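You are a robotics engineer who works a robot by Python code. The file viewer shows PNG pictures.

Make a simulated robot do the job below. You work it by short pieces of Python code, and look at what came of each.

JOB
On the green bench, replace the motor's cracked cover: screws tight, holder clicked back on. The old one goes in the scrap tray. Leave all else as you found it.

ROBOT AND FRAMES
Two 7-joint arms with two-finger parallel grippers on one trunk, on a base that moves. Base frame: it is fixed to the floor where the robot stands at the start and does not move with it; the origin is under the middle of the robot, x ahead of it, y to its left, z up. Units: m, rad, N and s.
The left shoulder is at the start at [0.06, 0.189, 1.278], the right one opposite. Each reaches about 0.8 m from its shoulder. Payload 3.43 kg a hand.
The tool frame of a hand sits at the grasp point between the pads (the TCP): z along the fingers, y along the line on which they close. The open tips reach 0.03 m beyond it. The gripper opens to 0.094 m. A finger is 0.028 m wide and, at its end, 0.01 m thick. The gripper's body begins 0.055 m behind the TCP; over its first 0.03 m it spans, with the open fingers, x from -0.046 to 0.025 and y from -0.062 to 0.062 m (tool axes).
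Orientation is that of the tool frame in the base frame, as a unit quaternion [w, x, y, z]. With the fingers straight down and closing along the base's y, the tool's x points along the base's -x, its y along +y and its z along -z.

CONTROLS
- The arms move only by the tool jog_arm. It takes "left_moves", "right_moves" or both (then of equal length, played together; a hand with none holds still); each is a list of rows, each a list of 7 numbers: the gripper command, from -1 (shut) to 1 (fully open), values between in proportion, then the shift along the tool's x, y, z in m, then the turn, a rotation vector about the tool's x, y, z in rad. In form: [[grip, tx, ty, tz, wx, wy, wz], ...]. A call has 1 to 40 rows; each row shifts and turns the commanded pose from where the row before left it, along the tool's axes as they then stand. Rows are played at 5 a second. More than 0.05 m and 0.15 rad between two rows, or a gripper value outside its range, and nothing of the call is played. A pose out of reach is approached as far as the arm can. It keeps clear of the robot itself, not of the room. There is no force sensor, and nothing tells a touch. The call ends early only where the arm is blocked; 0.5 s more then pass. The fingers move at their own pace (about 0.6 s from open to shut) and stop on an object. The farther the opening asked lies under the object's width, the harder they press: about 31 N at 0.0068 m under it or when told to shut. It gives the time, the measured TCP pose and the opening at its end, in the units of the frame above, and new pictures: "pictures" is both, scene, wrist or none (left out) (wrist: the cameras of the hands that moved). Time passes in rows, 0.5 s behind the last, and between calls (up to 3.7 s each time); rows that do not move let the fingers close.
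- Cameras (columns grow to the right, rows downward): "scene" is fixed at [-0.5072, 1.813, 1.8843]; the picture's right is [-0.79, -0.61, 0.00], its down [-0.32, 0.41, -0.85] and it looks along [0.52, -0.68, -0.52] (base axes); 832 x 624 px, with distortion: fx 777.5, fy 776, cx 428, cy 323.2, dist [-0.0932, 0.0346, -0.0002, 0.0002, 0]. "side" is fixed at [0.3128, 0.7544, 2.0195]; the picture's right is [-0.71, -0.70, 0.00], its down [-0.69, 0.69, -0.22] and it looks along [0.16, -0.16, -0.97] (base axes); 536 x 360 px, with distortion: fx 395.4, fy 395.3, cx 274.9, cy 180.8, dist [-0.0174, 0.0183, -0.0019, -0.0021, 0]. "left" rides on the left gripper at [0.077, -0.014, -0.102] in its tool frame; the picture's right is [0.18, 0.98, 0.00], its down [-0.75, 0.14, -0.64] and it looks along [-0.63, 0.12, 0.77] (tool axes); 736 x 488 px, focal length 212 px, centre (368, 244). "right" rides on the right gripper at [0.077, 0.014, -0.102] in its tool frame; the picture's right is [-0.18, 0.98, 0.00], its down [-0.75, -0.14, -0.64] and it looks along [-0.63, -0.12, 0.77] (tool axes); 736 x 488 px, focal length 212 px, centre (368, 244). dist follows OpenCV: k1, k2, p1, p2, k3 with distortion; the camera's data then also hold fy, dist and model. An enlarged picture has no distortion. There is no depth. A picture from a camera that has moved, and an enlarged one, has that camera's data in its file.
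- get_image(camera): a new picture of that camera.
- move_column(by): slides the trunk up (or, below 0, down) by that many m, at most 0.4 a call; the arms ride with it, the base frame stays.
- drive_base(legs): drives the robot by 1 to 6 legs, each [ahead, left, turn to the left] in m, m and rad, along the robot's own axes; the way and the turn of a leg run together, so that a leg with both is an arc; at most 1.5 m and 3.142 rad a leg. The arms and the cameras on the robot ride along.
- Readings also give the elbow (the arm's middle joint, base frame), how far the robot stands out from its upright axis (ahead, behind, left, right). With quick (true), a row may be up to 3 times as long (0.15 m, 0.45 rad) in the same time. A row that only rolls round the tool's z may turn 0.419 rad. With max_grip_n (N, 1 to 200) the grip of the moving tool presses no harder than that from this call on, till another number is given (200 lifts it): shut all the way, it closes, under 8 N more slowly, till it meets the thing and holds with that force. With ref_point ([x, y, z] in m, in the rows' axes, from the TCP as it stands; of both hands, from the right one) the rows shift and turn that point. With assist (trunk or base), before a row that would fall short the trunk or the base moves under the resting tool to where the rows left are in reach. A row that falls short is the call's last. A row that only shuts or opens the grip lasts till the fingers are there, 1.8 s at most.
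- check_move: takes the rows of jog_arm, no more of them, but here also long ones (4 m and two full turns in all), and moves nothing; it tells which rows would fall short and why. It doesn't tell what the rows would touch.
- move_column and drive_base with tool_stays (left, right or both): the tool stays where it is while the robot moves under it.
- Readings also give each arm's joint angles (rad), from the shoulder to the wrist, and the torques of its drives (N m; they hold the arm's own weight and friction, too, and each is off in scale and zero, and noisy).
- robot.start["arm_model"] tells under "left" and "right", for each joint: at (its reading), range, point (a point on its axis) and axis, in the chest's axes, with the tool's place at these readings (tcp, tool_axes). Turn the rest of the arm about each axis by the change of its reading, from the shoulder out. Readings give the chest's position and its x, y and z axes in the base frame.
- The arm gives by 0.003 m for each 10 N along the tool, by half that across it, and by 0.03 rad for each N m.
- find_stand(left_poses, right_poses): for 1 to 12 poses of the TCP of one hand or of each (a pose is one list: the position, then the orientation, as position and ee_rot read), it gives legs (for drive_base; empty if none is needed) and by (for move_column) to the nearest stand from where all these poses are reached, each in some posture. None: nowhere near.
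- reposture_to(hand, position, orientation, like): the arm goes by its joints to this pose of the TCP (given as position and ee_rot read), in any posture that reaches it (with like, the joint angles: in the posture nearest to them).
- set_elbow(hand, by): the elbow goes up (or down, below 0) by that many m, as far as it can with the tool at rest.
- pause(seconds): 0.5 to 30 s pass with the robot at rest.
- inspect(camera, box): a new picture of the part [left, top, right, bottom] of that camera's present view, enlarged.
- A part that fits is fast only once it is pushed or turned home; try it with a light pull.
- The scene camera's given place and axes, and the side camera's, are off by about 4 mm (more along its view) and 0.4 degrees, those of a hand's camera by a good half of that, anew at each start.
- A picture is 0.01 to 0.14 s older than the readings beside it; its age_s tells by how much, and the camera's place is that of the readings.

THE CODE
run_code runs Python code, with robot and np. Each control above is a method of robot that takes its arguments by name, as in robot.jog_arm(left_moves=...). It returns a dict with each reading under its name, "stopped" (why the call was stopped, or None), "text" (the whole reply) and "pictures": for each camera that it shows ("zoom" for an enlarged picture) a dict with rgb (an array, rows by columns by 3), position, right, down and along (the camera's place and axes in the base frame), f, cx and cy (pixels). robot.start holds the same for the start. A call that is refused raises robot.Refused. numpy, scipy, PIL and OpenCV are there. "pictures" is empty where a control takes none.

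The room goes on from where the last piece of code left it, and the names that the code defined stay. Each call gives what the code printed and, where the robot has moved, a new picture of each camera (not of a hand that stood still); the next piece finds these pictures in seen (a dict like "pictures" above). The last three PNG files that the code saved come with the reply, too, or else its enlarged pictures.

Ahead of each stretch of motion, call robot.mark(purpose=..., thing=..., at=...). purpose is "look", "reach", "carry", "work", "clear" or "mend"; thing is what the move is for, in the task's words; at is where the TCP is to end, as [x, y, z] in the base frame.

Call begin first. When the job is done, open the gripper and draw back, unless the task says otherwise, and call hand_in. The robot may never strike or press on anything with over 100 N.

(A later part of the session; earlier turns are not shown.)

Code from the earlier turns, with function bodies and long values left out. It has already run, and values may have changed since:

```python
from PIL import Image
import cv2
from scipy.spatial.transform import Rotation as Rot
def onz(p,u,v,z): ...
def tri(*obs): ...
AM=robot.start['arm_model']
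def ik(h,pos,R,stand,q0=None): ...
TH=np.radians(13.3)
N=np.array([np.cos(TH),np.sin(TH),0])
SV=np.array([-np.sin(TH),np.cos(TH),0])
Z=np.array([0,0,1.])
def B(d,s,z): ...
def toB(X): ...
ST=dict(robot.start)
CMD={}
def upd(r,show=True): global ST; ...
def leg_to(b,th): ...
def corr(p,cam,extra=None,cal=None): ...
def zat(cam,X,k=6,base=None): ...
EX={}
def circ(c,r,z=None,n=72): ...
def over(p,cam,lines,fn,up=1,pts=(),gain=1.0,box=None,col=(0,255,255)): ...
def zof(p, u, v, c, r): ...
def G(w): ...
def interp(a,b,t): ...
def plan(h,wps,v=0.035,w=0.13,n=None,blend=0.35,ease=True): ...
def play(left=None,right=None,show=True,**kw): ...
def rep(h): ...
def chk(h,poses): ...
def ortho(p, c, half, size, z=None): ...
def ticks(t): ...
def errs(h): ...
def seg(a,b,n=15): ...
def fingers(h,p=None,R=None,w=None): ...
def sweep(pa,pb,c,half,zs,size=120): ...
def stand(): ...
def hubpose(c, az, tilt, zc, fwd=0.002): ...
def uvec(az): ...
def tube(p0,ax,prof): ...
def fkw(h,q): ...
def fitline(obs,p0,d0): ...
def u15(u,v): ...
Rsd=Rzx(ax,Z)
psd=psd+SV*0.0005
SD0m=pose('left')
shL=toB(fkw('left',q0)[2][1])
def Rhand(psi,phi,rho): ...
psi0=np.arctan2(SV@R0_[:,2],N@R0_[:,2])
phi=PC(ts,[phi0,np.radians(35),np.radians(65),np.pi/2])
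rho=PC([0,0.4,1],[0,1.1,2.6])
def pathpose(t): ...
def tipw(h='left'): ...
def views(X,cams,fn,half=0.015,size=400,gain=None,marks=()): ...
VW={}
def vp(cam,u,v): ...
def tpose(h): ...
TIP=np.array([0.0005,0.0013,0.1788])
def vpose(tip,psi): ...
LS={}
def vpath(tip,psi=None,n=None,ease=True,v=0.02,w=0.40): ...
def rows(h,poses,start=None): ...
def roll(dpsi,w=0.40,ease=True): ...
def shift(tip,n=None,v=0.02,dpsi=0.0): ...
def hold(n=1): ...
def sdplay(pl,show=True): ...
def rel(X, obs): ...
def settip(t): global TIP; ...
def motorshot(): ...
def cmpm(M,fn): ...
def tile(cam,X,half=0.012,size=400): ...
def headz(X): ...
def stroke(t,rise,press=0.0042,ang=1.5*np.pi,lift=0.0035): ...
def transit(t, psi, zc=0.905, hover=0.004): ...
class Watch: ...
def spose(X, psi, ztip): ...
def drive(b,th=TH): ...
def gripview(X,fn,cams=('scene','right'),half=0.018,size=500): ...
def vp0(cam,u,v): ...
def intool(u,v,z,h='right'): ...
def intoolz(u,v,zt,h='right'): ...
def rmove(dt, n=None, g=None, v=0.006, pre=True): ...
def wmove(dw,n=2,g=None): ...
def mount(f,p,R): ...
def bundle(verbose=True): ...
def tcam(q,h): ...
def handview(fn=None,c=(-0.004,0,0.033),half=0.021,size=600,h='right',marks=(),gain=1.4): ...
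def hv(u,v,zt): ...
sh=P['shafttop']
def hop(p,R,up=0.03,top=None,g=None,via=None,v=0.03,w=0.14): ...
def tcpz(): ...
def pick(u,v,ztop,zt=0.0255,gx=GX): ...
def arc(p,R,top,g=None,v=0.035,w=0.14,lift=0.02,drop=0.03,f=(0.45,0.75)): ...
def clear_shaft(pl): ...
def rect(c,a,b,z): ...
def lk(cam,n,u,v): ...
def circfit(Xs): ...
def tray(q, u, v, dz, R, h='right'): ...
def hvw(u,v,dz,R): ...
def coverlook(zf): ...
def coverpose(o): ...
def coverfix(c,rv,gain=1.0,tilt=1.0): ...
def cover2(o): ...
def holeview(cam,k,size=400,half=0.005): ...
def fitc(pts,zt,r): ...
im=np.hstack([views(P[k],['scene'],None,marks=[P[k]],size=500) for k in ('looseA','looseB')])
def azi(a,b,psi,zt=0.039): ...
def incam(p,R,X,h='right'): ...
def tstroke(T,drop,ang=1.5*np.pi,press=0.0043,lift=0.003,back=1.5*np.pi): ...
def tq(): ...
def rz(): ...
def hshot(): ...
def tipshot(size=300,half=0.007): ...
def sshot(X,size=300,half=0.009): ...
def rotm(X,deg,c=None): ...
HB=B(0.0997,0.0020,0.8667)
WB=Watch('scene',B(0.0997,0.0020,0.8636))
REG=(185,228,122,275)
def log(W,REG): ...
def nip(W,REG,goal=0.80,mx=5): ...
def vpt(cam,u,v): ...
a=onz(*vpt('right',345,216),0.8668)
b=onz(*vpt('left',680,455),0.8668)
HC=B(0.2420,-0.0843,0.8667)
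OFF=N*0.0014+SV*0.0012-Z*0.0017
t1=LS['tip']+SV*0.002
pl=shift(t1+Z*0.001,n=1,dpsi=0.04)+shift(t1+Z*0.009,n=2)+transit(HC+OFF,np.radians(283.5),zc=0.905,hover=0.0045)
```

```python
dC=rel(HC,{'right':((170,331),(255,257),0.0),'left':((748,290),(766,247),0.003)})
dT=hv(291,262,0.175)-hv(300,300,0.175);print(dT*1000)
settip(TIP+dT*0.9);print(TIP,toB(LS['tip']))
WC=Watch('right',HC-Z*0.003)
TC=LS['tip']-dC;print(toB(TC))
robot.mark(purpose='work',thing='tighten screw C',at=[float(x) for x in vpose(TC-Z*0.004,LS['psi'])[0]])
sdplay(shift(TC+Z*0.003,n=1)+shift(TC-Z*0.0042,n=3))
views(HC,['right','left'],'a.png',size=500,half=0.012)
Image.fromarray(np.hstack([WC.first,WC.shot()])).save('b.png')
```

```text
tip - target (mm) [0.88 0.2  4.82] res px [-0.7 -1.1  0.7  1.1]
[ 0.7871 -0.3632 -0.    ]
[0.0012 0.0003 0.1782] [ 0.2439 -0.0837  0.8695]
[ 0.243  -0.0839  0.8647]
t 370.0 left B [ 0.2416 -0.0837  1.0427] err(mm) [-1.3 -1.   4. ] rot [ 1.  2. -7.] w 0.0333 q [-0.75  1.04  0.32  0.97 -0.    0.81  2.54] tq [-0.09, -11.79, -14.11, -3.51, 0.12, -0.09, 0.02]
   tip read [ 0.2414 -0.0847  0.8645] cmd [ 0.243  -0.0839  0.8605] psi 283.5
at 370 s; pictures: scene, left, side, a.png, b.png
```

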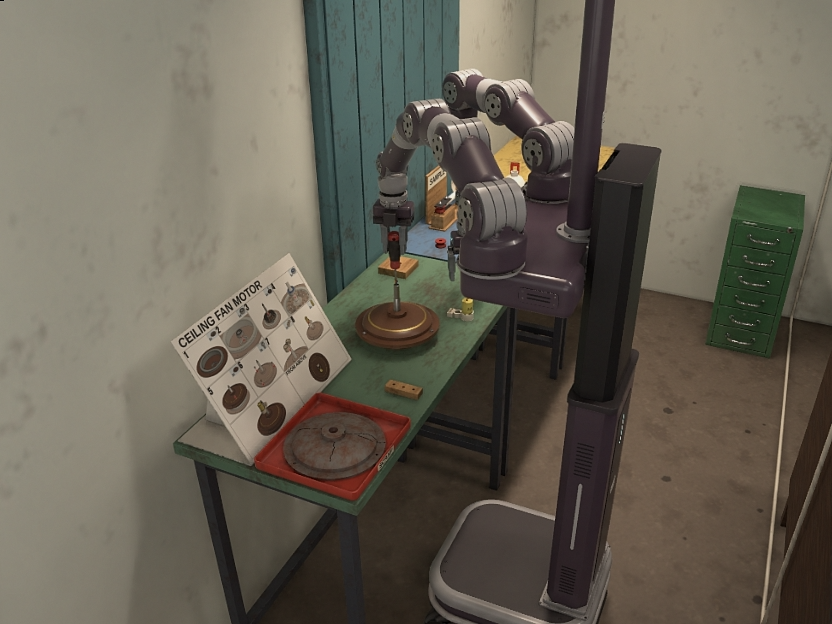

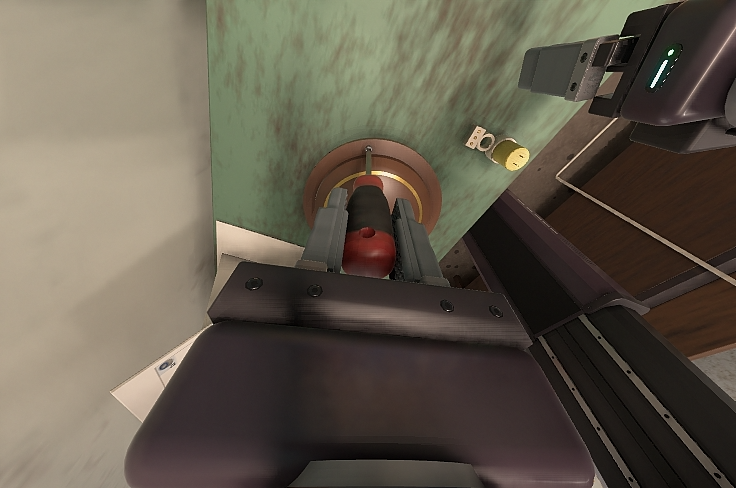

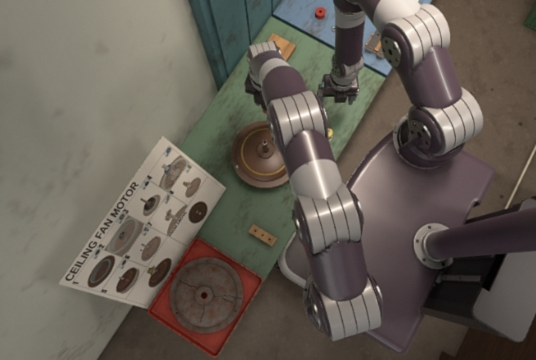

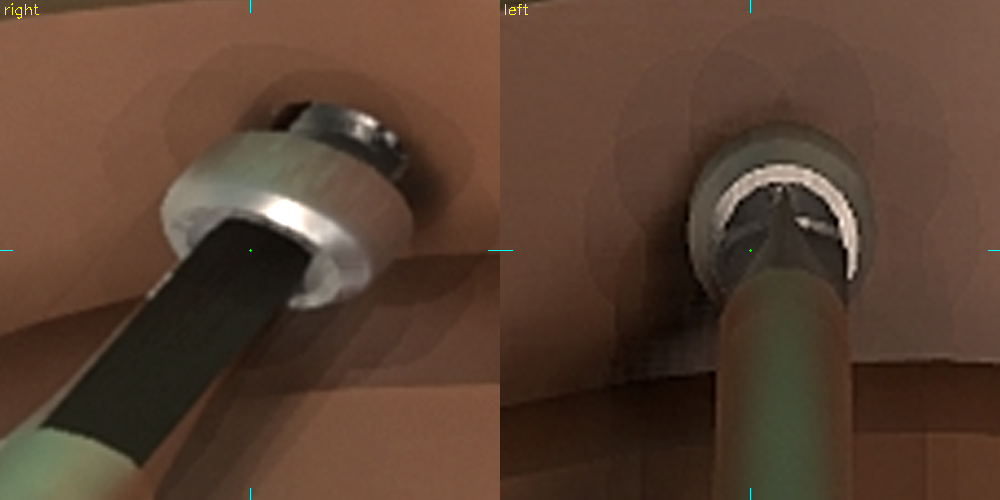

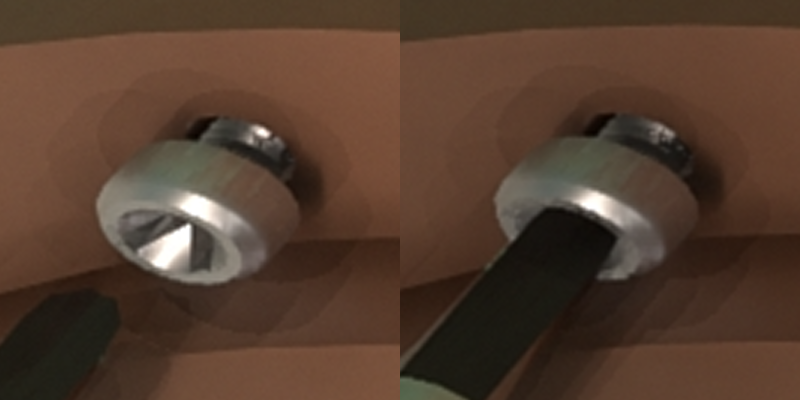

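```python
REGC=(135,212,95,290);REGK=(10,60,20,380)
def rC():
    r,v=WC.rise(REGC);t=WC.last
    m=cv2.matchTemplate(t,WC.first[15:60,40:360],cv2.TM_CCOEFF_NORMED);_,v2,_,loc=cv2.minMaxLoc(m)
    return r,v,loc[1]-15
sdplay(roll(-1.5*np.pi));r,v,k=rC();print('rise',r,v,k)
drop=0.0006
if abs(-r-0.0006)<0.0004:
  for i in range(4):
    tstroke(TC,drop)
    r,v,k=rC();print('rise',r,v,k);drop+=0.0006
    if abs(-r-drop)>0.0005 or v<0.7 or tq()<-0.35: break
views(HC,['right','left'],'a.png',size=500,half=0.012)
Image.fromarray(np.hstack([WC.first,WC.last])).save('b.png')
```

```text
t 373.0 left B [ 0.2391 -0.0853  1.0415] err(mm) [-2.6 -1.3  2.8] rot [ 6. -1. -8.] w 0.0333 q [-0.75  1.03  0.33  0.97 -0.01  0.81 -2.16] tq [0.04, -12.9, -15.09, -3.95, 0.17, -0.25, 0.01]
   tip read [ 0.2407 -0.0842  0.8633] cmd [ 0.243  -0.0839  0.8605] psi 13.5
rise -0.0006035288566626696 0.9594350457191467 1
t 379.5 left B [ 0.239  -0.0864  1.0412] err(mm) [-2.8 -2.4  3.2] rot [ 6.  1. -8.] w 0.0333 q [-0.75  1.04  0.33  0.96 -0.01  0.81 -2.15] tq [-0.07, -13.13, -15.01, -3.73, 0.15, -0.19, 0.01]
   tip read [ 0.2402 -0.0853  0.863 ] cmd [ 0.243  -0.0839  0.8598] psi 13.5
rise -0.0011208393052306725 0.9410068392753601 3
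t 386.1 left B [ 0.2376 -0.085   1.0404] err(mm) [-4.1 -1.1  3. ] rot [ 5. -5. -8.] w 0.0333 q [-0.75  1.03  0.34  0.97 -0.01  0.8  -2.16] tq [0.04, -11.15, -14.51, -4.06, 0.26, -0.3, -0.02]
   tip read [ 0.2399 -0.0843  0.8622] cmd [ 0.243  -0.0839  0.8592] psi 13.5
rise -0.0016900460625449605 0.9320722222328186 2
t 392.6 left B [ 0.2383 -0.0844  1.0403] err(mm) [-3.5 -0.4  3.5] rot [ 3. -3. -5.] w 0.0333 q [-0.75  1.03  0.34  0.97 -0.    0.8  -2.16] tq [0.32, -12.84, -15.07, -3.78, 0.25, -0.07, -0.05]
   tip read [ 0.2403 -0.084   0.8621] cmd [ 0.243  -0.0839  0.8586] psi 13.5
rise -0.0024258315662492817 0.8989607095718384 -1
t 399.0 left B [ 0.2392 -0.0846  1.0393] err(mm) [-2.6 -0.6  3.1] rot [ 2.  0. -4.] w 0.0333 q [-0.75  1.04  0.34  0.96 -0.    0.8  -2.16] tq [0.22, -11.25, -13.87, -3.54, 0.24, 0.03, -0.07]
   tip read [ 0.2404 -0.0842  0.8611] cmd [ 0.243  -0.0839  0.858 ] psi 13.5
rise -0.0029782904336130922 0.8452366590499878 -5
at 399 s; pictures: scene, left, side, a.png, b.png
```

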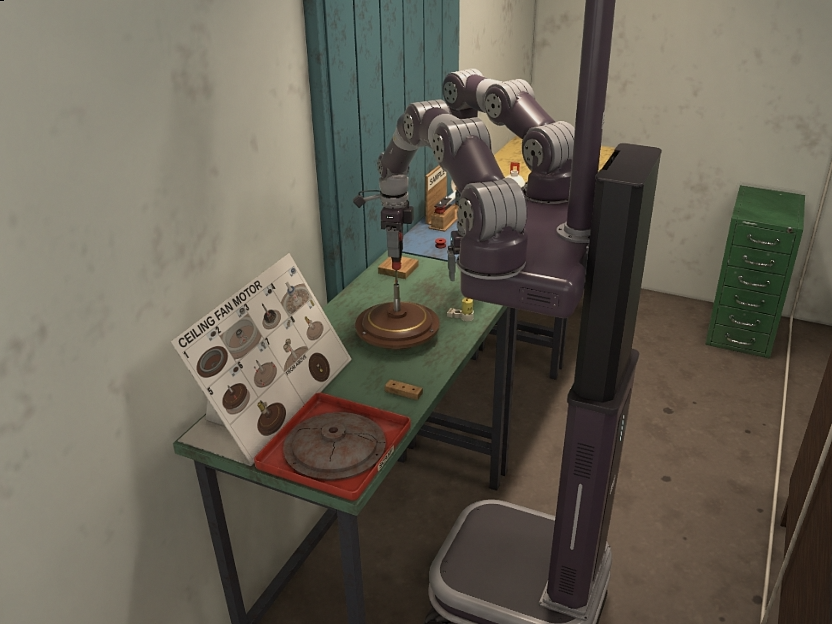

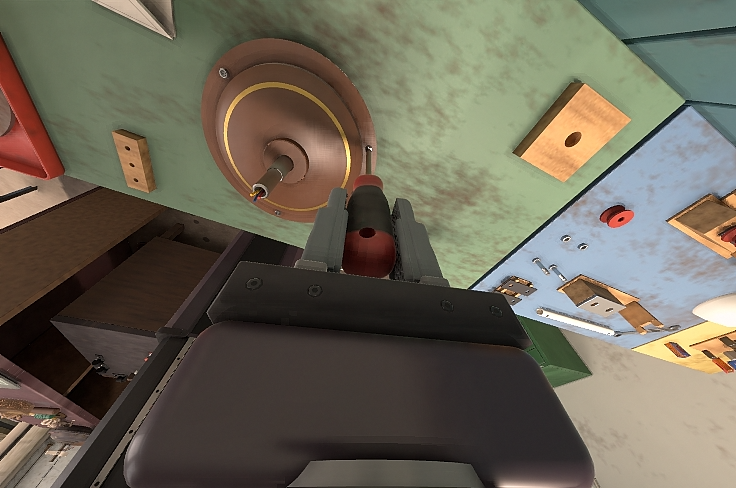

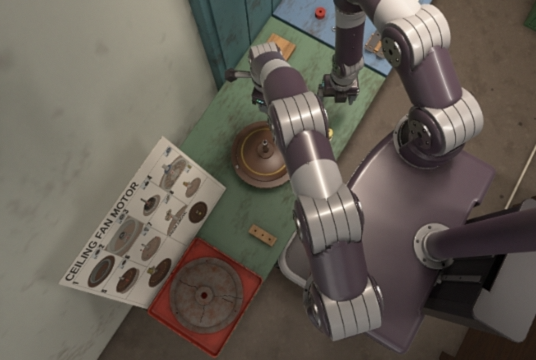

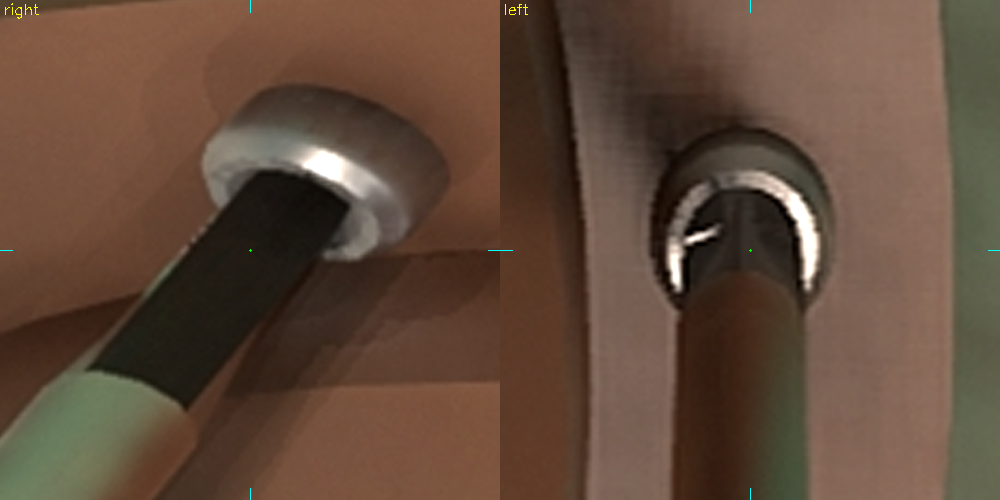

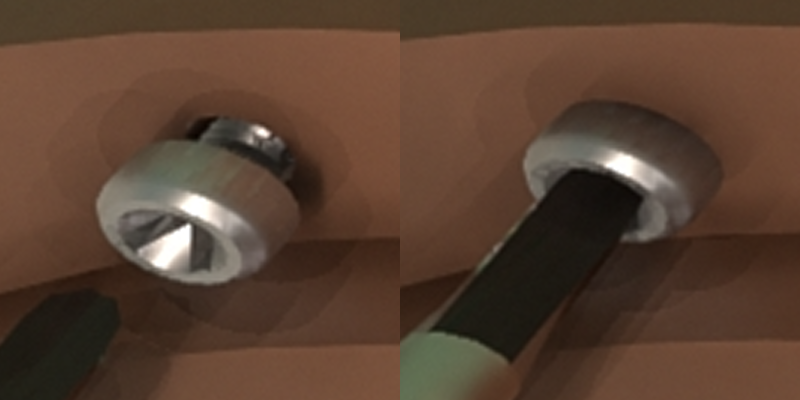

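```python
M0=motorshot()
tstroke(TC,0.003,ang=np.radians(150),press=0.0043);log(WC,REGC)
nip(WC,REGC,goal=0.85,mx=2)
views(HC,['right','left'],'a.png',size=500,half=0.012);cmpm(motorshot(),'b.png')
```

```text
t 404.5 left B [ 0.2409 -0.0865  1.0387] err(mm) [-2.8 -1.5  3.1] rot [ 8. -0.  6.] w 0.0333 q [-0.75  1.05  0.33  0.94 -0.01  0.82 -0.05] tq [-0.64, -12.24, -14.33, -3.81, 0.01, -0.68, -0.42]
   tip read [ 0.2406 -0.084   0.8605] cmd [ 0.243  -0.0839  0.8574] psi 133.5
psi 134 rise -3.28 0.81 tq [-0.64, -12.24, -14.33, -3.81, 0.01, -0.68, -0.42] 0.0055
psi 93 rise -4.99 0.82 tq [0.34, -12.14, -13.72, -3.45, -0.65, -0.56, -0.83] 0.0152
at 405 s; pictures: scene, left, side, a.png, b.png
```

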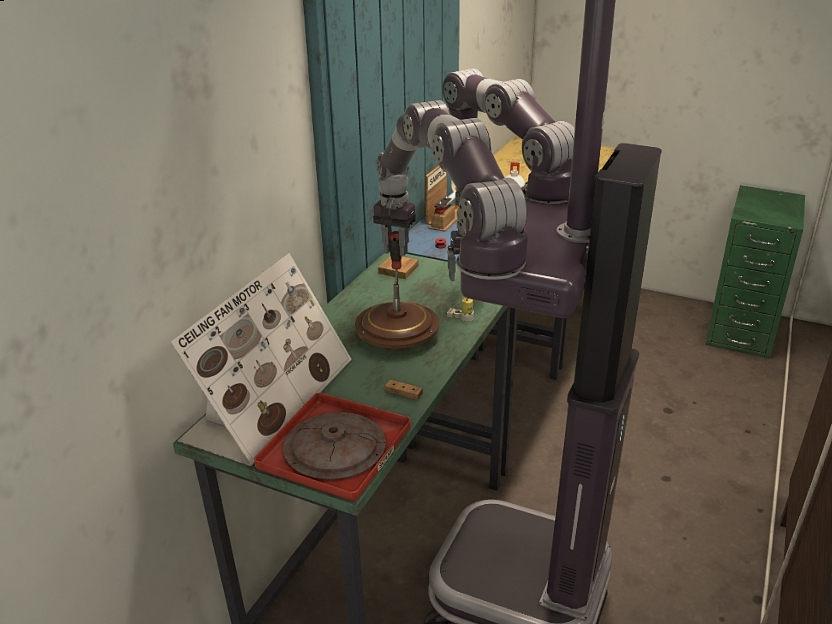

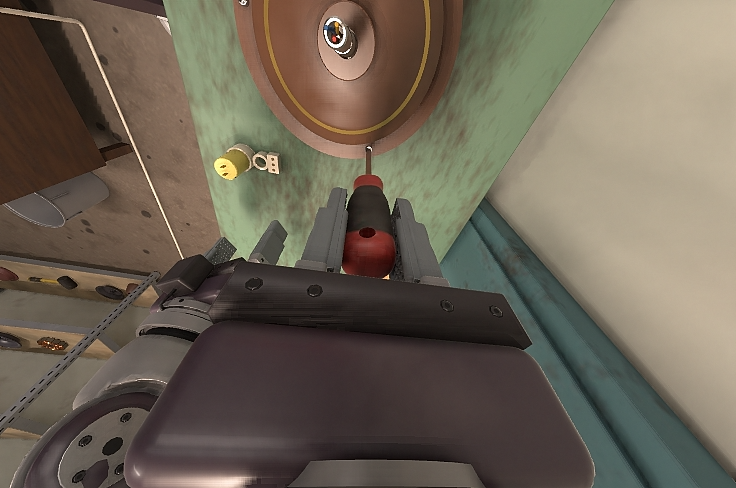

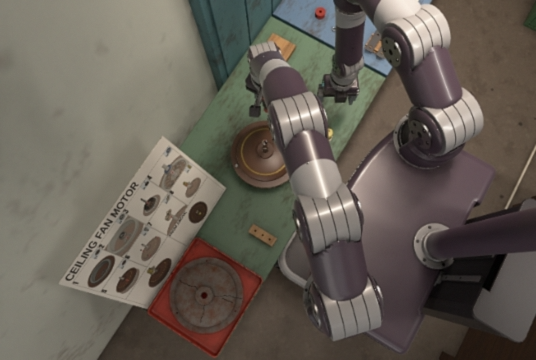

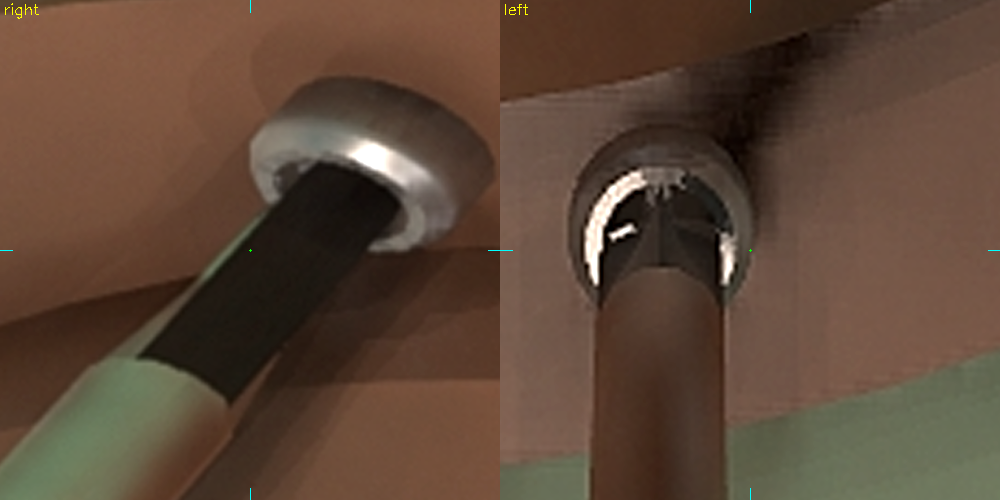

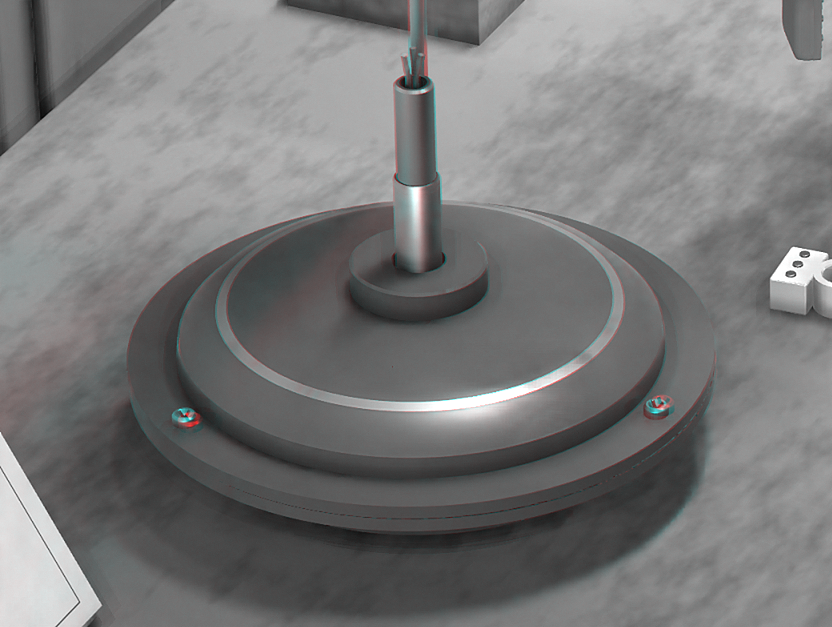

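```python
sdplay(roll(-0.2),show=False);log(WC,REGC);rep('left')
cmpm(motorshot(),'b.png')
import inspect as I
for n in ['tp','phi','rho']:
    f=globals()[n];print(n,type(f))
for t in np.linspace(0,1,11):
    a=pathpose(t);print(round(t,1),toB(a[0]),toB(a[0]+a[1]@TIP),round(np.degrees(float(phi(t))),1),round(np.degrees(float(rho(t))),1))
print(shL,psi0,toB(SD0m) if np.ndim(SD0m)==1 else SD0m,Rsd)
print(ST['robot x, y, heading'],toB(np.r_[ST['robot x, y, heading'][:2],0]),ST['chest position'],ST['stands out'])
```

```text
psi 81 rise -5.95 0.81 tq [0.1, -12.18, -14.41, -3.86, -0.84, -0.82, -0.86] 0.0161
t 406.0 left B [ 0.2389 -0.0874  1.0392] err(mm) [-3.6 -2.3  3.6] rot [-0. 11. 16.] w 0.0333 q [-0.75  1.06  0.32  0.94  0.01  0.83 -0.97] tq [0.1, -12.18, -14.41, -3.86, -0.84, -0.82, -0.86]
tp <class 'scipy.interpolate._cubic.PchipInterpolator'>
phi <class 'scipy.interpolate._cubic.PchipInterpolator'>
rho <class 'scipy.interpolate._cubic.PchipInterpolator'>
0.0 [0.0512 0.2632 0.9661] [0.228  0.2436 0.955 ] 4.0 0.0
0.1 [0.0798 0.2101 0.9864] [0.2543 0.1949 0.954 ] 10.8 16.2
0.2 [0.1066 0.1662 1.007 ] [0.2756 0.1534 0.9518] 18.3 32.2
0.3 [0.1308 0.1384 1.0274] [0.2898 0.1223 0.9486] 26.4 47.8
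0.4 [0.1501 0.1242 1.047 ] [0.295 0.105 0.945] 35.0 63.0
0.5 [0.1683 0.1154 1.0652] [0.2936 0.0964 0.94  ] 44.7 78.0
0.6 [0.1898 0.107  1.0794] [0.29   0.0903 0.9329] 55.1 92.7
0.7 [0.2114 0.1009 1.0868] [0.285 0.088 0.925] 65.0 107.2
0.8 [0.2276 0.0968 1.0875] [0.2755 0.0881 0.9161] 73.9 121.4
0.9 [0.2369 0.0931 1.0825] [0.2596 0.0887 0.9058] 82.2 135.3
1.0 [0.2409 0.0904 1.0726] [0.2397 0.0903 0.8944] 90.0 149.0
Traceback (most recent call last):
  File "code148", line 8, in <module>
    print(shL,psi0,toB(SD0m) if np.ndim(SD0m)==1 else SD0m,Rsd)
                                ~~~~~~~^^^^^^
ValueError: setting an array element with a sequence. The requested array has an inhomogeneous shape after 2 dimensions. The detected shape was (2, 3) + inhomogeneous part.
at 406 s; pictures: scene, left, side, b.png
```

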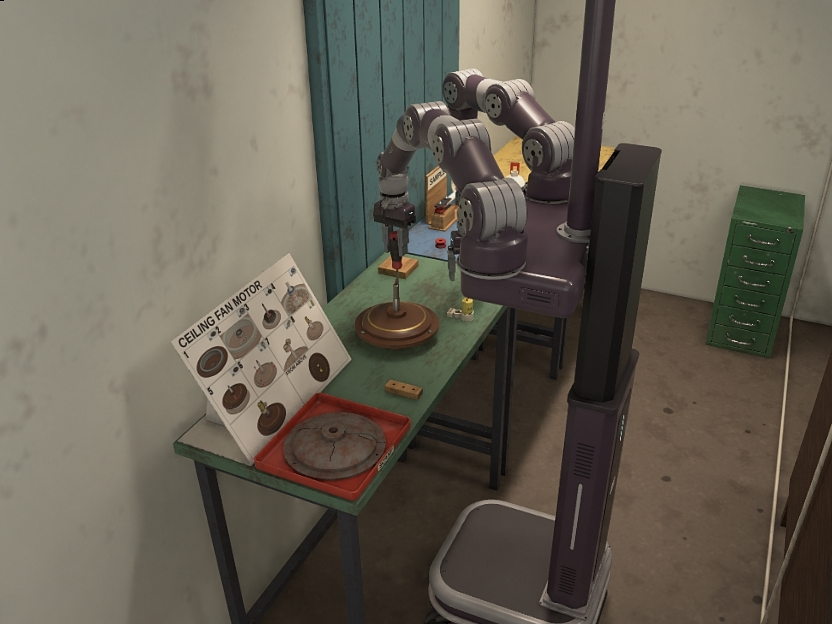

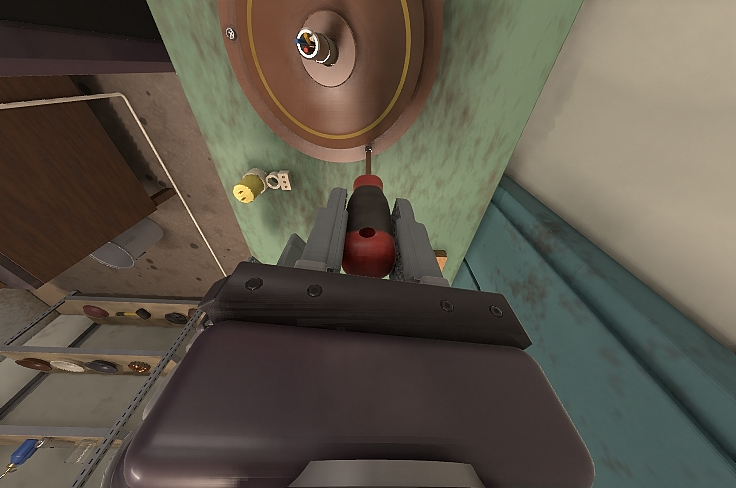

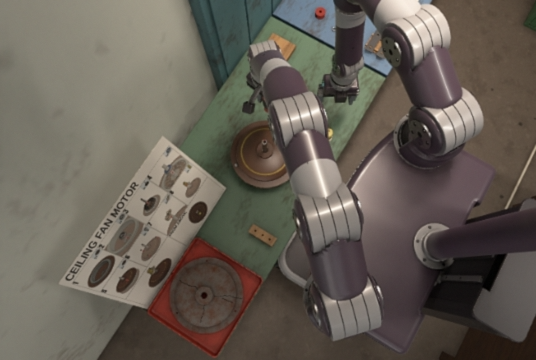

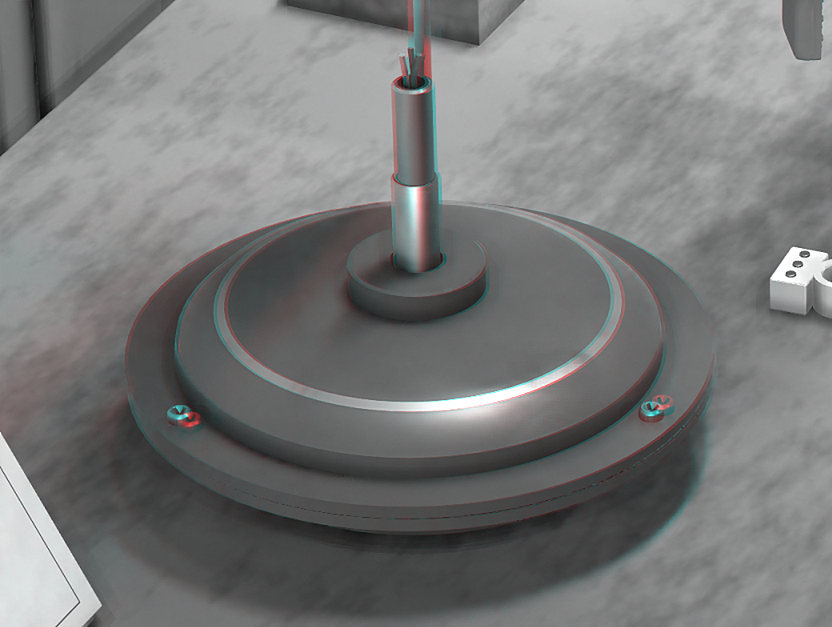

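```python
print(shL,psi0);print(toB(SD0m[0]),SD0m[1]);print(Rsd, toB(psd))
print(ST['robot x, y, heading'],toB(np.r_[ST['robot x, y, heading'][:2],0]),ST['chest position'],ST['stands out'])
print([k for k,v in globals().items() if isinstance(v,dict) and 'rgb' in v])
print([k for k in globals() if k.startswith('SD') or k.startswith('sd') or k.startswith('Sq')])
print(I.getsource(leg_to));print(AM['left']['range'])
```

```text
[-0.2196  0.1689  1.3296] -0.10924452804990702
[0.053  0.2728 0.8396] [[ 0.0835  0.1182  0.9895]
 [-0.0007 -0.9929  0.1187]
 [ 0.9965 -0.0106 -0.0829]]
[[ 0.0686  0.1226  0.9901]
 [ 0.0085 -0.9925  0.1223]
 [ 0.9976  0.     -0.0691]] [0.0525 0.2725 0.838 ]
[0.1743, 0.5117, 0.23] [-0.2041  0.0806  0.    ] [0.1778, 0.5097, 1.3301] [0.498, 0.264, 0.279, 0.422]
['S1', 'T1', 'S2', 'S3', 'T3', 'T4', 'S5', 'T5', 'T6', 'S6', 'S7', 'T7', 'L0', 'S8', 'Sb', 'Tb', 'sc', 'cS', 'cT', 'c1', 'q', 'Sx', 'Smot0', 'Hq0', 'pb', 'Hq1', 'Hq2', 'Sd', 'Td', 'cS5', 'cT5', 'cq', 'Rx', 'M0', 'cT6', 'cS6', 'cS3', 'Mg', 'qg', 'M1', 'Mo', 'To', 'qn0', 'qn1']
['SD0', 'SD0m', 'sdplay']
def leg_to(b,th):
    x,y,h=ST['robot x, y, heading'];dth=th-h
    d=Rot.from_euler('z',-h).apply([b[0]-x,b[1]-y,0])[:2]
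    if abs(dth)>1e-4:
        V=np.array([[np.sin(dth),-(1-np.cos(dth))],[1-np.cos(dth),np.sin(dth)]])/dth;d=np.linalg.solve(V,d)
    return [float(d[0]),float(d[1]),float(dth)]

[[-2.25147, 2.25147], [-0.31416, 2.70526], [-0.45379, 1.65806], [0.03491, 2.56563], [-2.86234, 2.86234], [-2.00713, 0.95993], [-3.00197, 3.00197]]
at 406 s; pictures: none, as the robot has not moved
```

```python
b0=B(-0.28,-0.02,0);st0=(b0[0],b0[1],TH,1.3301)
def pp(t):
    a=pathpose(t);k=np.clip((t-0.5)/0.5,0,1);return [a[0]+Z*0.022*k*k,a[1],-1.0]
q=np.array([-0.2,0.8,0.6,1.2,0,0.7,0.6])
for t in np.linspace(1,0,21):
    a=pp(t);q,e=ik('left',a[0],a[1],st0,q);print(round(t,2),np.round(q,2),round(e,4),toB(a[0]+a[1]@TIP))
for z in (0.09,0.05,0.0):
    q,e=ik('left',psd+Z*z,Rsd,st0,q);print(z,np.round(q,2),round(e,4))
x=pp(1)[1][:,0];print(np.degrees(np.arctan2(x@SV,x@N))%360)
```

```text
1.0 [-0.17  0.68  0.54  1.19  0.    0.73  0.54] 0.0 [0.2397 0.0903 0.9164]
0.95 [-0.16  0.62  0.58  1.25  0.    0.63  0.65] 0.0 [0.25   0.0893 0.9181]
0.9 [-0.16  0.56  0.62  1.31  0.    0.51  0.77] 0.0 [0.2596 0.0887 0.9199]
0.85 [-0.16  0.5   0.67  1.38  0.01  0.39  0.89] 0.0 [0.2682 0.0883 0.9219]
0.8 [-0.16  0.44  0.72  1.44  0.01  0.26  1.01] 0.0 [0.2755 0.0881 0.9241]
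0.75 [-0.15  0.39  0.77  1.51  0.03  0.12  1.11] 0.0 [0.2812 0.088  0.9263]
0.7 [-0.15  0.38  0.76  1.62 -0.08 -0.05  1.34] 0.0 [0.285  0.088  0.9285]
0.65 [-0.15  0.34  0.82  1.68 -0.02 -0.22  1.41] 0.0 [0.2876 0.0886 0.931 ]
0.6 [-0.14  0.31  0.89  1.74 -0.02 -0.41  1.53] 0.0 [0.29   0.0903 0.9338]
0.55 [-0.14  0.3   0.97  1.76 -0.01 -0.6   1.66] 0.0 [0.292  0.093  0.9369]
0.5 [-0.13  0.31  1.06  1.77 -0.01 -0.79  1.78] 0.0 [0.2936 0.0964 0.94  ]
0.45 [-0.12  0.34  1.14  1.75 -0.01 -0.97  1.91] 0.0 [0.2946 0.1005 0.9428]
0.4 [-0.11  0.39  1.22  1.71 -0.01 -1.13  2.04] 0.0 [0.295 0.105 0.945]
0.35 [-0.1   0.45  1.28  1.65 -0.01 -1.29  2.17] 0.0 [0.2937 0.1118 0.9468]
0.3 [-0.07  0.53  1.35  1.58 -0.02 -1.43  2.3 ] 0.0 [0.2898 0.1223 0.9486]
0.25 [-0.02  0.62  1.41  1.5  -0.06 -1.57  2.42] 0.0 [0.2837 0.1364 0.9503]
0.2 [ 0.09  0.72  1.45  1.41 -0.15 -1.68  2.51] 0.0 [0.2756 0.1534 0.9518]
0.15 [ 0.28  0.84  1.47  1.31 -0.34 -1.76  2.56] 0.0 [0.2657 0.173  0.953 ]
0.1 [ 0.54  0.95  1.46  1.21 -0.62 -1.77  2.58] 0.0 [0.2543 0.1949 0.954 ]
0.05 [ 0.82  1.07  1.42  1.11 -0.92 -1.72  2.64] 0.0 [0.2417 0.2185 0.9547]
0.0 [ 1.05  1.18  1.34  1.03 -1.16 -1.67  2.77] 0.0 [0.228  0.2436 0.955 ]
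0.09 [ 1.07  1.37  1.24  0.88 -1.18 -1.64  2.82] 0.0
0.05 [ 1.07  1.58  1.12  0.74 -1.18 -1.62  2.86] 0.0
0.0 [ 1.07  1.87  0.93  0.57 -1.17 -1.59  2.93] 0.0
201.32096125366326
at 406 s; pictures: none, as the robot has not moved
```

```python
goal=pp(1);tg=goal[0]+goal[1]@TIP
robot.mark(purpose='carry',thing='screwdriver back to its place',at=[float(x) for x in goal[0]])
t1=LS['tip']-N*0.003-SV*0.002
pl=shift(t1+Z*0.001,n=1,dpsi=0.04)+shift(t1+Z*0.010,n=2)
a=LS['tip'].copy();p0=LS['psi'];p1=np.radians(201.32);n=16
s=np.cumsum([.4,.8]+[1]*(n-4)+[.8,.4]);s/=s[-1]
for i,x in enumerate(s):
    k=np.clip((x-0.05)/0.95,0,1);X=a+(tg-a)*k+N*0.02*np.sin(np.pi*k);X[2]=a[2]+(tg[2]-a[2])*(1-(1-min(1,x*2.2))**2)
    pl.append(vpose(X,p0+(p1-p0)*(i+1)/n))
print([tuple(toB(b[0]+b[1]@TIP)) for b in pl[3:9]],(p1-p0)/n)
LS['tip']=tg;LS['psi']=p1
sdplay(pl)
im=np.hstack([views(X,['left'],None,size=330,half=0.012) for X in (rotm(B(0.2405,0.0896,0.8636),-8.5),rotm(B(0.0999,-0.0017,0.8636),-8.5))]+[views(rotm(B(0.2492,-0.0779,0.8636),-8.5),['right'],None,size=330,half=0.012)]);Image.fromarray(im).save('a.png')
```

```text
[(np.float64(0.24000674310208914), np.float64(-0.08591662795198785), np.float64(0.873186017623333)), (np.float64(0.24219570955230707), np.float64(-0.07973509600662088), np.float64(0.8836968855410914)), (np.float64(0.24663969345834746), np.float64(-0.06685690445377318), np.float64(0.8947773693230638)), (np.float64(0.25073358745259233), np.float64(-0.05397871290092532), np.float64(0.9035710740881189)), (np.float64(0.25426120808539654), np.float64(-0.04110052134807762), np.float64(0.9100779998362567)), (np.float64(0.2570361052797815), np.float64(-0.028222329795229928), np.float64(0.9142981465674769))] 0.12870236589113182
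t 410.2 left B [0.238  0.089  1.0956] err(mm) [-3.  -1.5  1. ] rot [ 1. -2. -6.] w 0.0333 q [-0.44  0.54  0.55  1.46 -0.    0.58  0.81] tq [-0.01, -10.14, -14.6, -3.44, -0.03, 0.02, 0.02]
   tip read [0.2371 0.0888 0.9174] cmd [0.2397 0.0903 0.9164] psi 201.3
Traceback (most recent call last):
  File "code151", line 13, in <module>
    im=np.hstack([views(X,['left'],None,size=330,half=0.012) for X in (rotm(B(0.2405,0.0896,0.8636),-8.5),rotm(B(0.0999,-0.0017,0.8636),-8.5))]+[views(rotm(B(0.2492,-0.0779,0.8636),-8.5),['right'],None,size=330,half=0.012)]);Image.fromarray(im).save('a.png')
                  ~~~~~^^^^^^^^^^^^^^^^^^^^^^^^^^^^^^^^^^^^^
  File "code36", line 19, in views
    im=np.hstack(tiles)
ValueError: need at least one array to concatenate
at 410 s; pictures: scene, left, side, 1192_zoom.png
```

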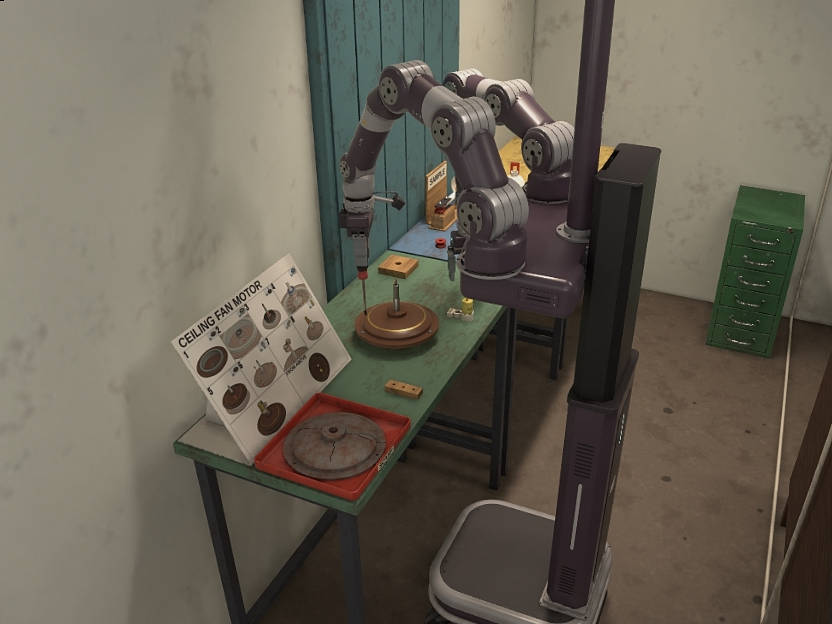

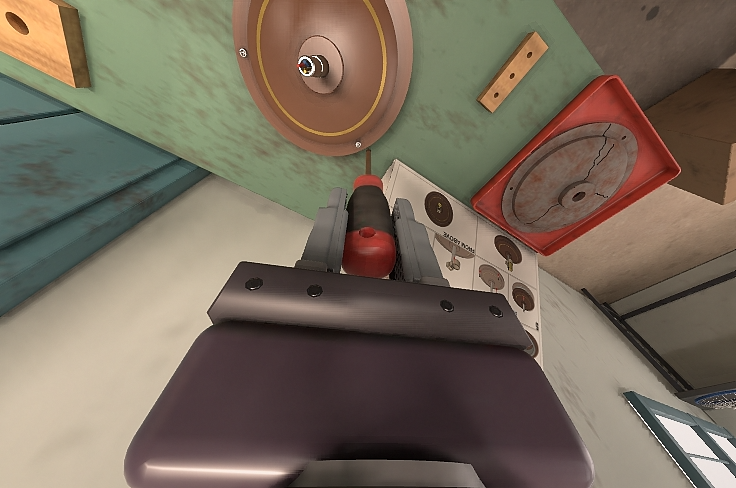

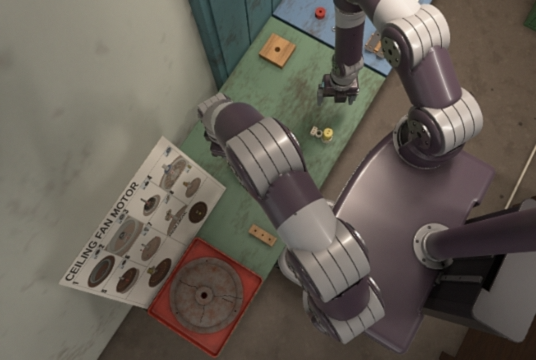

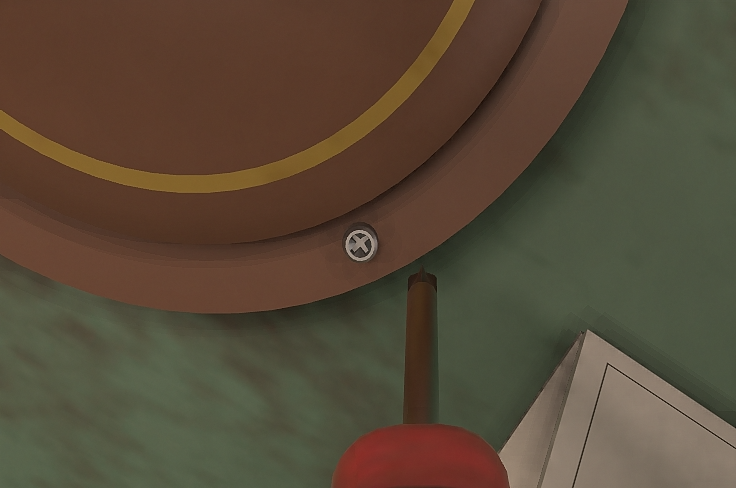

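```python
FA,FB,FC=[rotm(B(*x,0.8636),-8.5) for x in ((0.2405,0.0896),(0.0999,-0.0017),(0.2492,-0.0779))]
im=np.hstack([views(FA,['scene'],None,size=330,half=0.012,marks=[FA]),views(FB,['scene'],None,size=330,half=0.012,marks=[FB]),views(FC,['right'],None,size=330,half=0.012,marks=[FC])]);Image.fromarray(im).save('a.png')
views(sh,['scene','left','side'],'b.png',size=400,half=0.02,marks=[sh])
Image.fromarray(np.clip(motorshot()['rgb']*1.5,0,255).astype(np.uint8)).save('c.png')
```

```text
at 410 s; pictures: a.png, b.png, c.png
```

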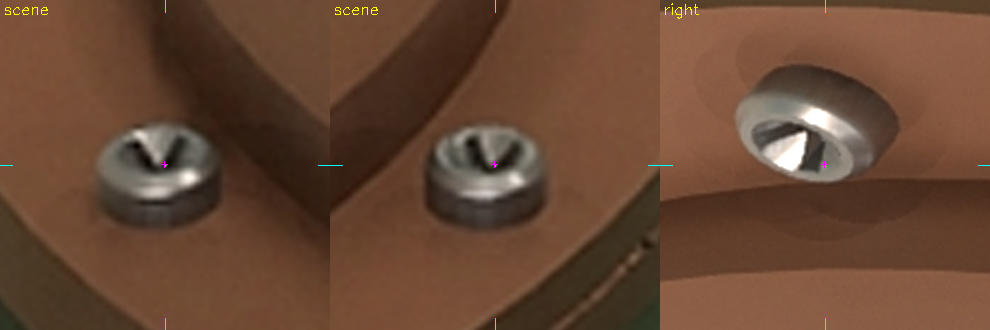

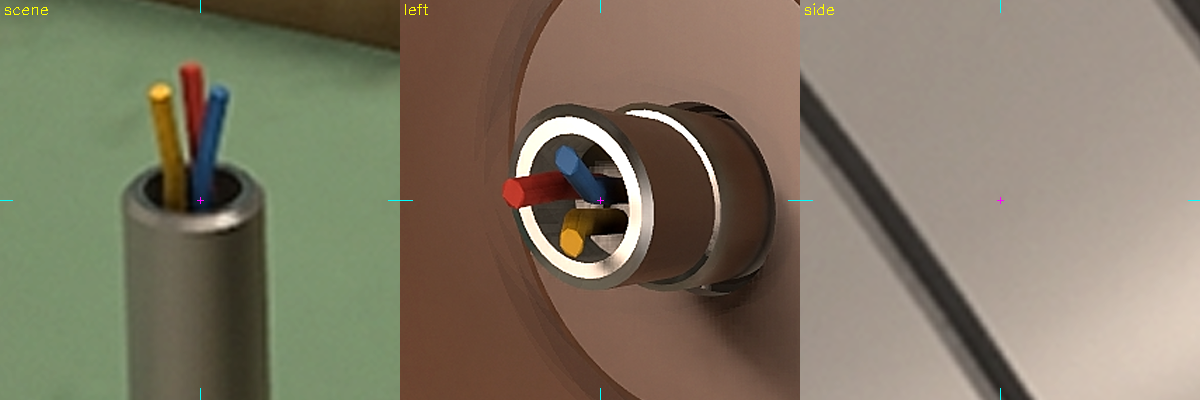

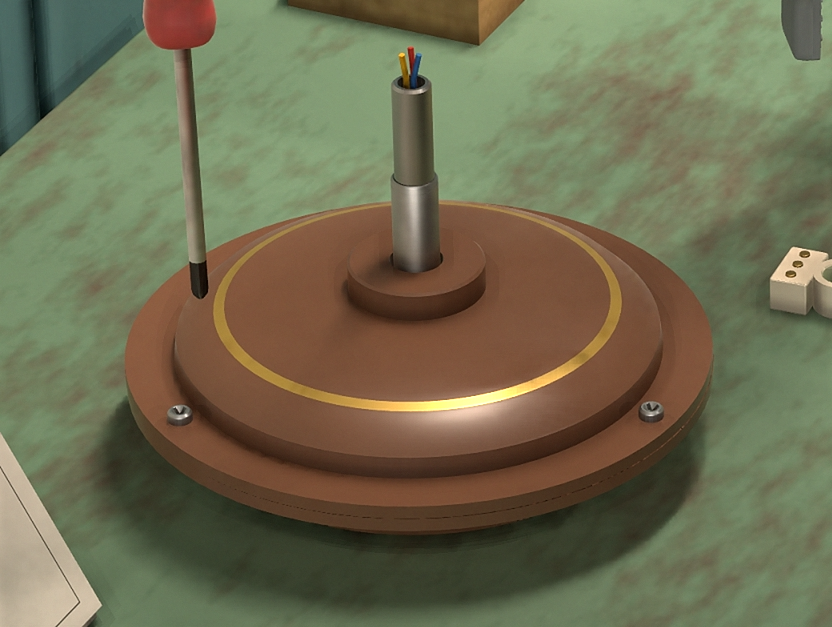

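```python
X,res=tri(vpt('scene',194,192),vpt('left',579,197));print(toB(X),res,toB(onz(*vpt('scene',194,192),0.9689)))
sh2=X.copy()
robot.mark(purpose='carry',thing='screwdriver back to its place',at=[float(x) for x in CMD['left'][0]])
r=upd(robot.drive_base(legs=[leg_to(B(-0.28,-0.02,0),TH)],tool_stays='both'));print(r['text'][:400])
new=ST['robot x, y, heading'];print('base',toB(np.r_[new[:2],0]),new[2]-TH,ST['chest position']);rep('left');rep('right')
```

```text
[0.1978 0.0016 0.9686] [0.0003, 0.0003] [0.1978 0.0022 0.9689]
t 413.4 stopped None
left B [0.2405 0.0902 1.0972] w 0.0333 q [-0.18  0.68  0.47  1.29  0.    0.7   0.54]
right B [ 0.0986 -0.2408  0.921 ] w 0.084 q [ 0.11  1.13  0.22  1.89 -0.04 -0.09 -2.23]
t: 413.4
left_position: [0.6048, 0.6233, 1.0972]
left_ee_rot: [0.001, -0.296, 0.955, 0.0]
left_width: 0.0333
left_joint angles: [-0.176, 0.684, 0.468, 1.286, 0.0, 0.7, 0.538]
left_joint torques: [0.31, -11.75, -14.63, -3.48, 0.04, -0.13, -0.04]
left_elbow: [0.3975, 0.6107, 1.4862]
right_position: [0.5428, 0.2685, 0.921]
right_ee_rot: [-0.001, 0.931, -0.366, -0.003]
right_width: 0.084
right_joint a
base [-0.2746 -0.0182  0.    ] 0.008871209484754145 [0.1302, 0.3987, 1.3301]
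t 413.4 left B [0.2405 0.0902 1.0972] err(mm) [-0.4 -0.2  2.6] rot [ 1. -2. -3.] w 0.0333 q [-0.18  0.68  0.47  1.29  0.    0.7   0.54] tq [0.31, -11.75, -14.63, -3.48, 0.04, -0.13, -0.04]
t 413.4 right B [ 0.0986 -0.2408  0.921 ] err(mm) [-1.4 -0.8  1. ] rot [4. 5. 9.] w 0.084 q [ 0.11  1.13  0.22  1.89 -0.04 -0.09 -2.23] tq [-0.16, -10.89, -4.99, -1.36, 0.08, -0.02, 0.19]
at 413 s; pictures: scene, side
```

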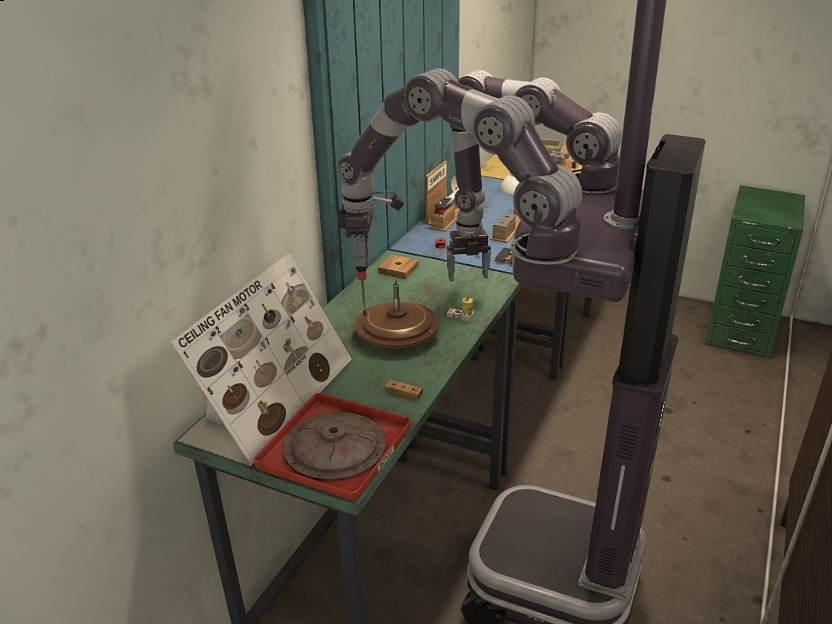

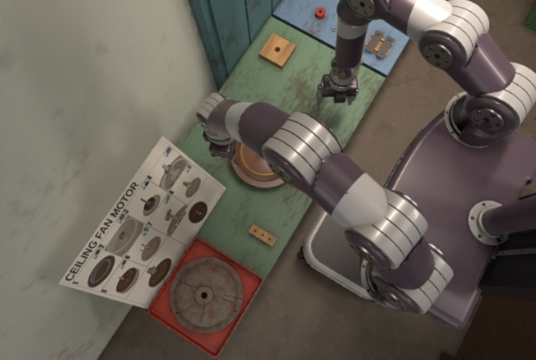

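```python
ts=np.linspace(1,0,201);D=[pp(t) for t in ts]
pF=psd-N*0.003+Z*0.001
top=D[-1]
D+= [interp(top,[pF+Z*0.035,Rsd,-1.0],u) for u in np.linspace(0,1,41)[1:]]
# round the corner between the swing and the descent
Pm=np.array([d[0] for d in D]);from scipy.ndimage import gaussian_filter1d as gf
Ps=gf(Pm,6,axis=0,mode='nearest');wgt=np.exp(-((np.arange(len(D))-200)/14.0)**2)[:,None];Pm=Pm*(1-wgt)+Ps*wgt
D=[[p,d[1],-1.0] for p,d in zip(Pm,D)]
m=np.r_[0,np.cumsum([max(np.linalg.norm(b[0]-a[0])/0.022,Rot.from_matrix(a[1].T@b[1]).magnitude()/0.125) for a,b in zip(D,D[1:])])]
n=int(np.ceil(m[-1]+2));wt=np.ones(n);wt[[0,-1]]=.33;wt[[1,-2]]=.7;s=np.cumsum(wt)/wt.sum()*m[-1]
plS=[]
for x in s:
    i=min(max(np.searchsorted(m,x-1e-9),1),len(D)-1);plS.append(interp(D[i-1],D[i],min(1,(x-m[i-1])/(m[i]-m[i-1]))))
print(len(plS))
for a in plS[::2]: print(toB(a[0]),toB(a[0]+a[1]@TIP),round(np.linalg.norm((a[0]-sh2)[:2]),3))
chk('left',plS)
```

```text
32
[0.2406 0.0907 1.095 ] [0.2427 0.0899 0.9168] 0.099
[0.2375 0.0928 1.0965] [0.2574 0.0888 0.9195] 0.099
[0.2306 0.0958 1.0961] [0.2718 0.0882 0.9229] 0.1
[0.2194 0.0991 1.0931] [0.2818 0.088  0.9265] 0.1
[0.2037 0.1027 1.0872] [0.287  0.0883 0.9303] 0.101
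[0.1868 0.108  1.0785] [0.2906 0.0909 0.9346] 0.107
[0.1708 0.1143 1.0673] [0.2933 0.0955 0.9392] 0.116
[0.1564 0.1209 1.054 ] [0.2948 0.1016 0.9434] 0.126
[0.1433 0.1284 1.0394] [0.2942 0.1099 0.9464] 0.138
[0.1276 0.1414 1.0245] [0.2883 0.126  0.9491] 0.157
[0.109  0.1629 1.0089] [0.2773 0.15   0.9515] 0.184
[0.0886 0.1944 0.993 ] [0.2618 0.1807 0.9534] 0.222
[0.0694 0.2296 0.9788] [0.2451 0.2123 0.9545] 0.262
[0.0529 0.2608 0.9583] [0.2297 0.2412 0.9472] 0.297
[0.0503 0.2682 0.9169] [0.2271 0.2485 0.9058] 0.305
[0.0497 0.2718 0.881 ] [0.2264 0.2521 0.8699] 0.308
every row is in reach
at 413 s; pictures: scene, side
```

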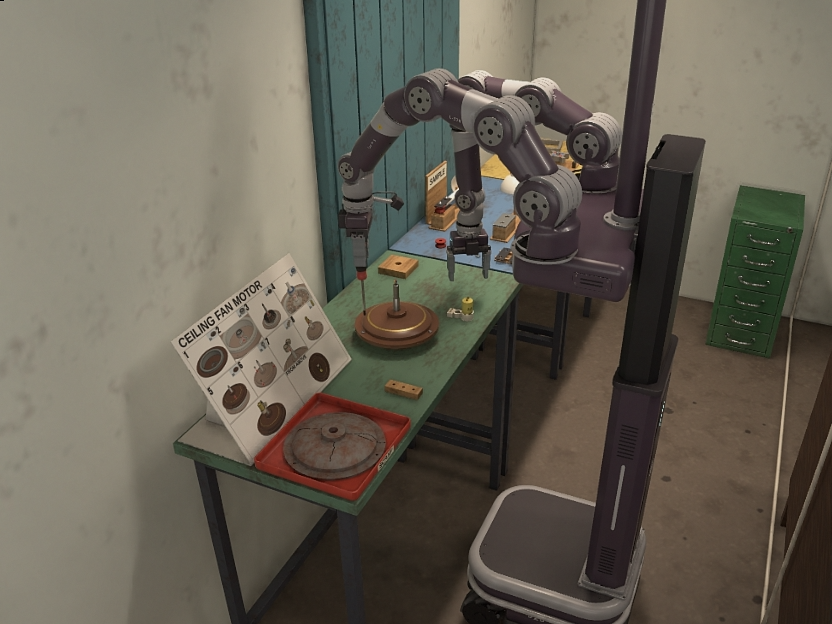

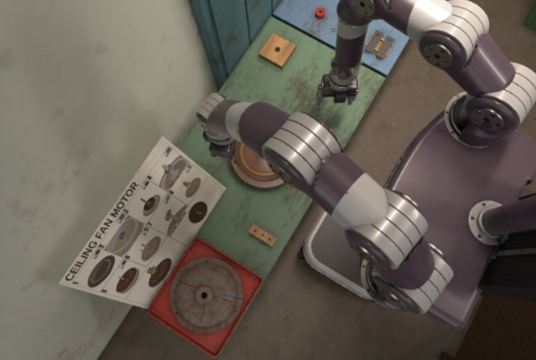

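```python
robot.mark(purpose='carry',thing='screwdriver back to its place',at=[float(x) for x in pF])
play(left=plS)
print(ST['chest position'])
q=zat('scene',B(0.08,0.27,0.85),k=4);Image.fromarray(np.clip(q['rgb']*1.4,0,255).astype(np.uint8)).save('a.png')
```

```text
t 421.0 left B [0.0497 0.2705 0.8752] err(mm) [ 0.1 -2.1  1.2] rot [-0.  0. -3.] w 0.0333 q [ 1.1   1.62  1.12  0.7  -1.21 -1.61  2.85] tq [0.63, -6.35, -1.46, 0.26, -0.39, -2.0, -0.01]
[0.128, 0.399, 1.3254]
at 421 s; pictures: scene, left, side, a.png
```

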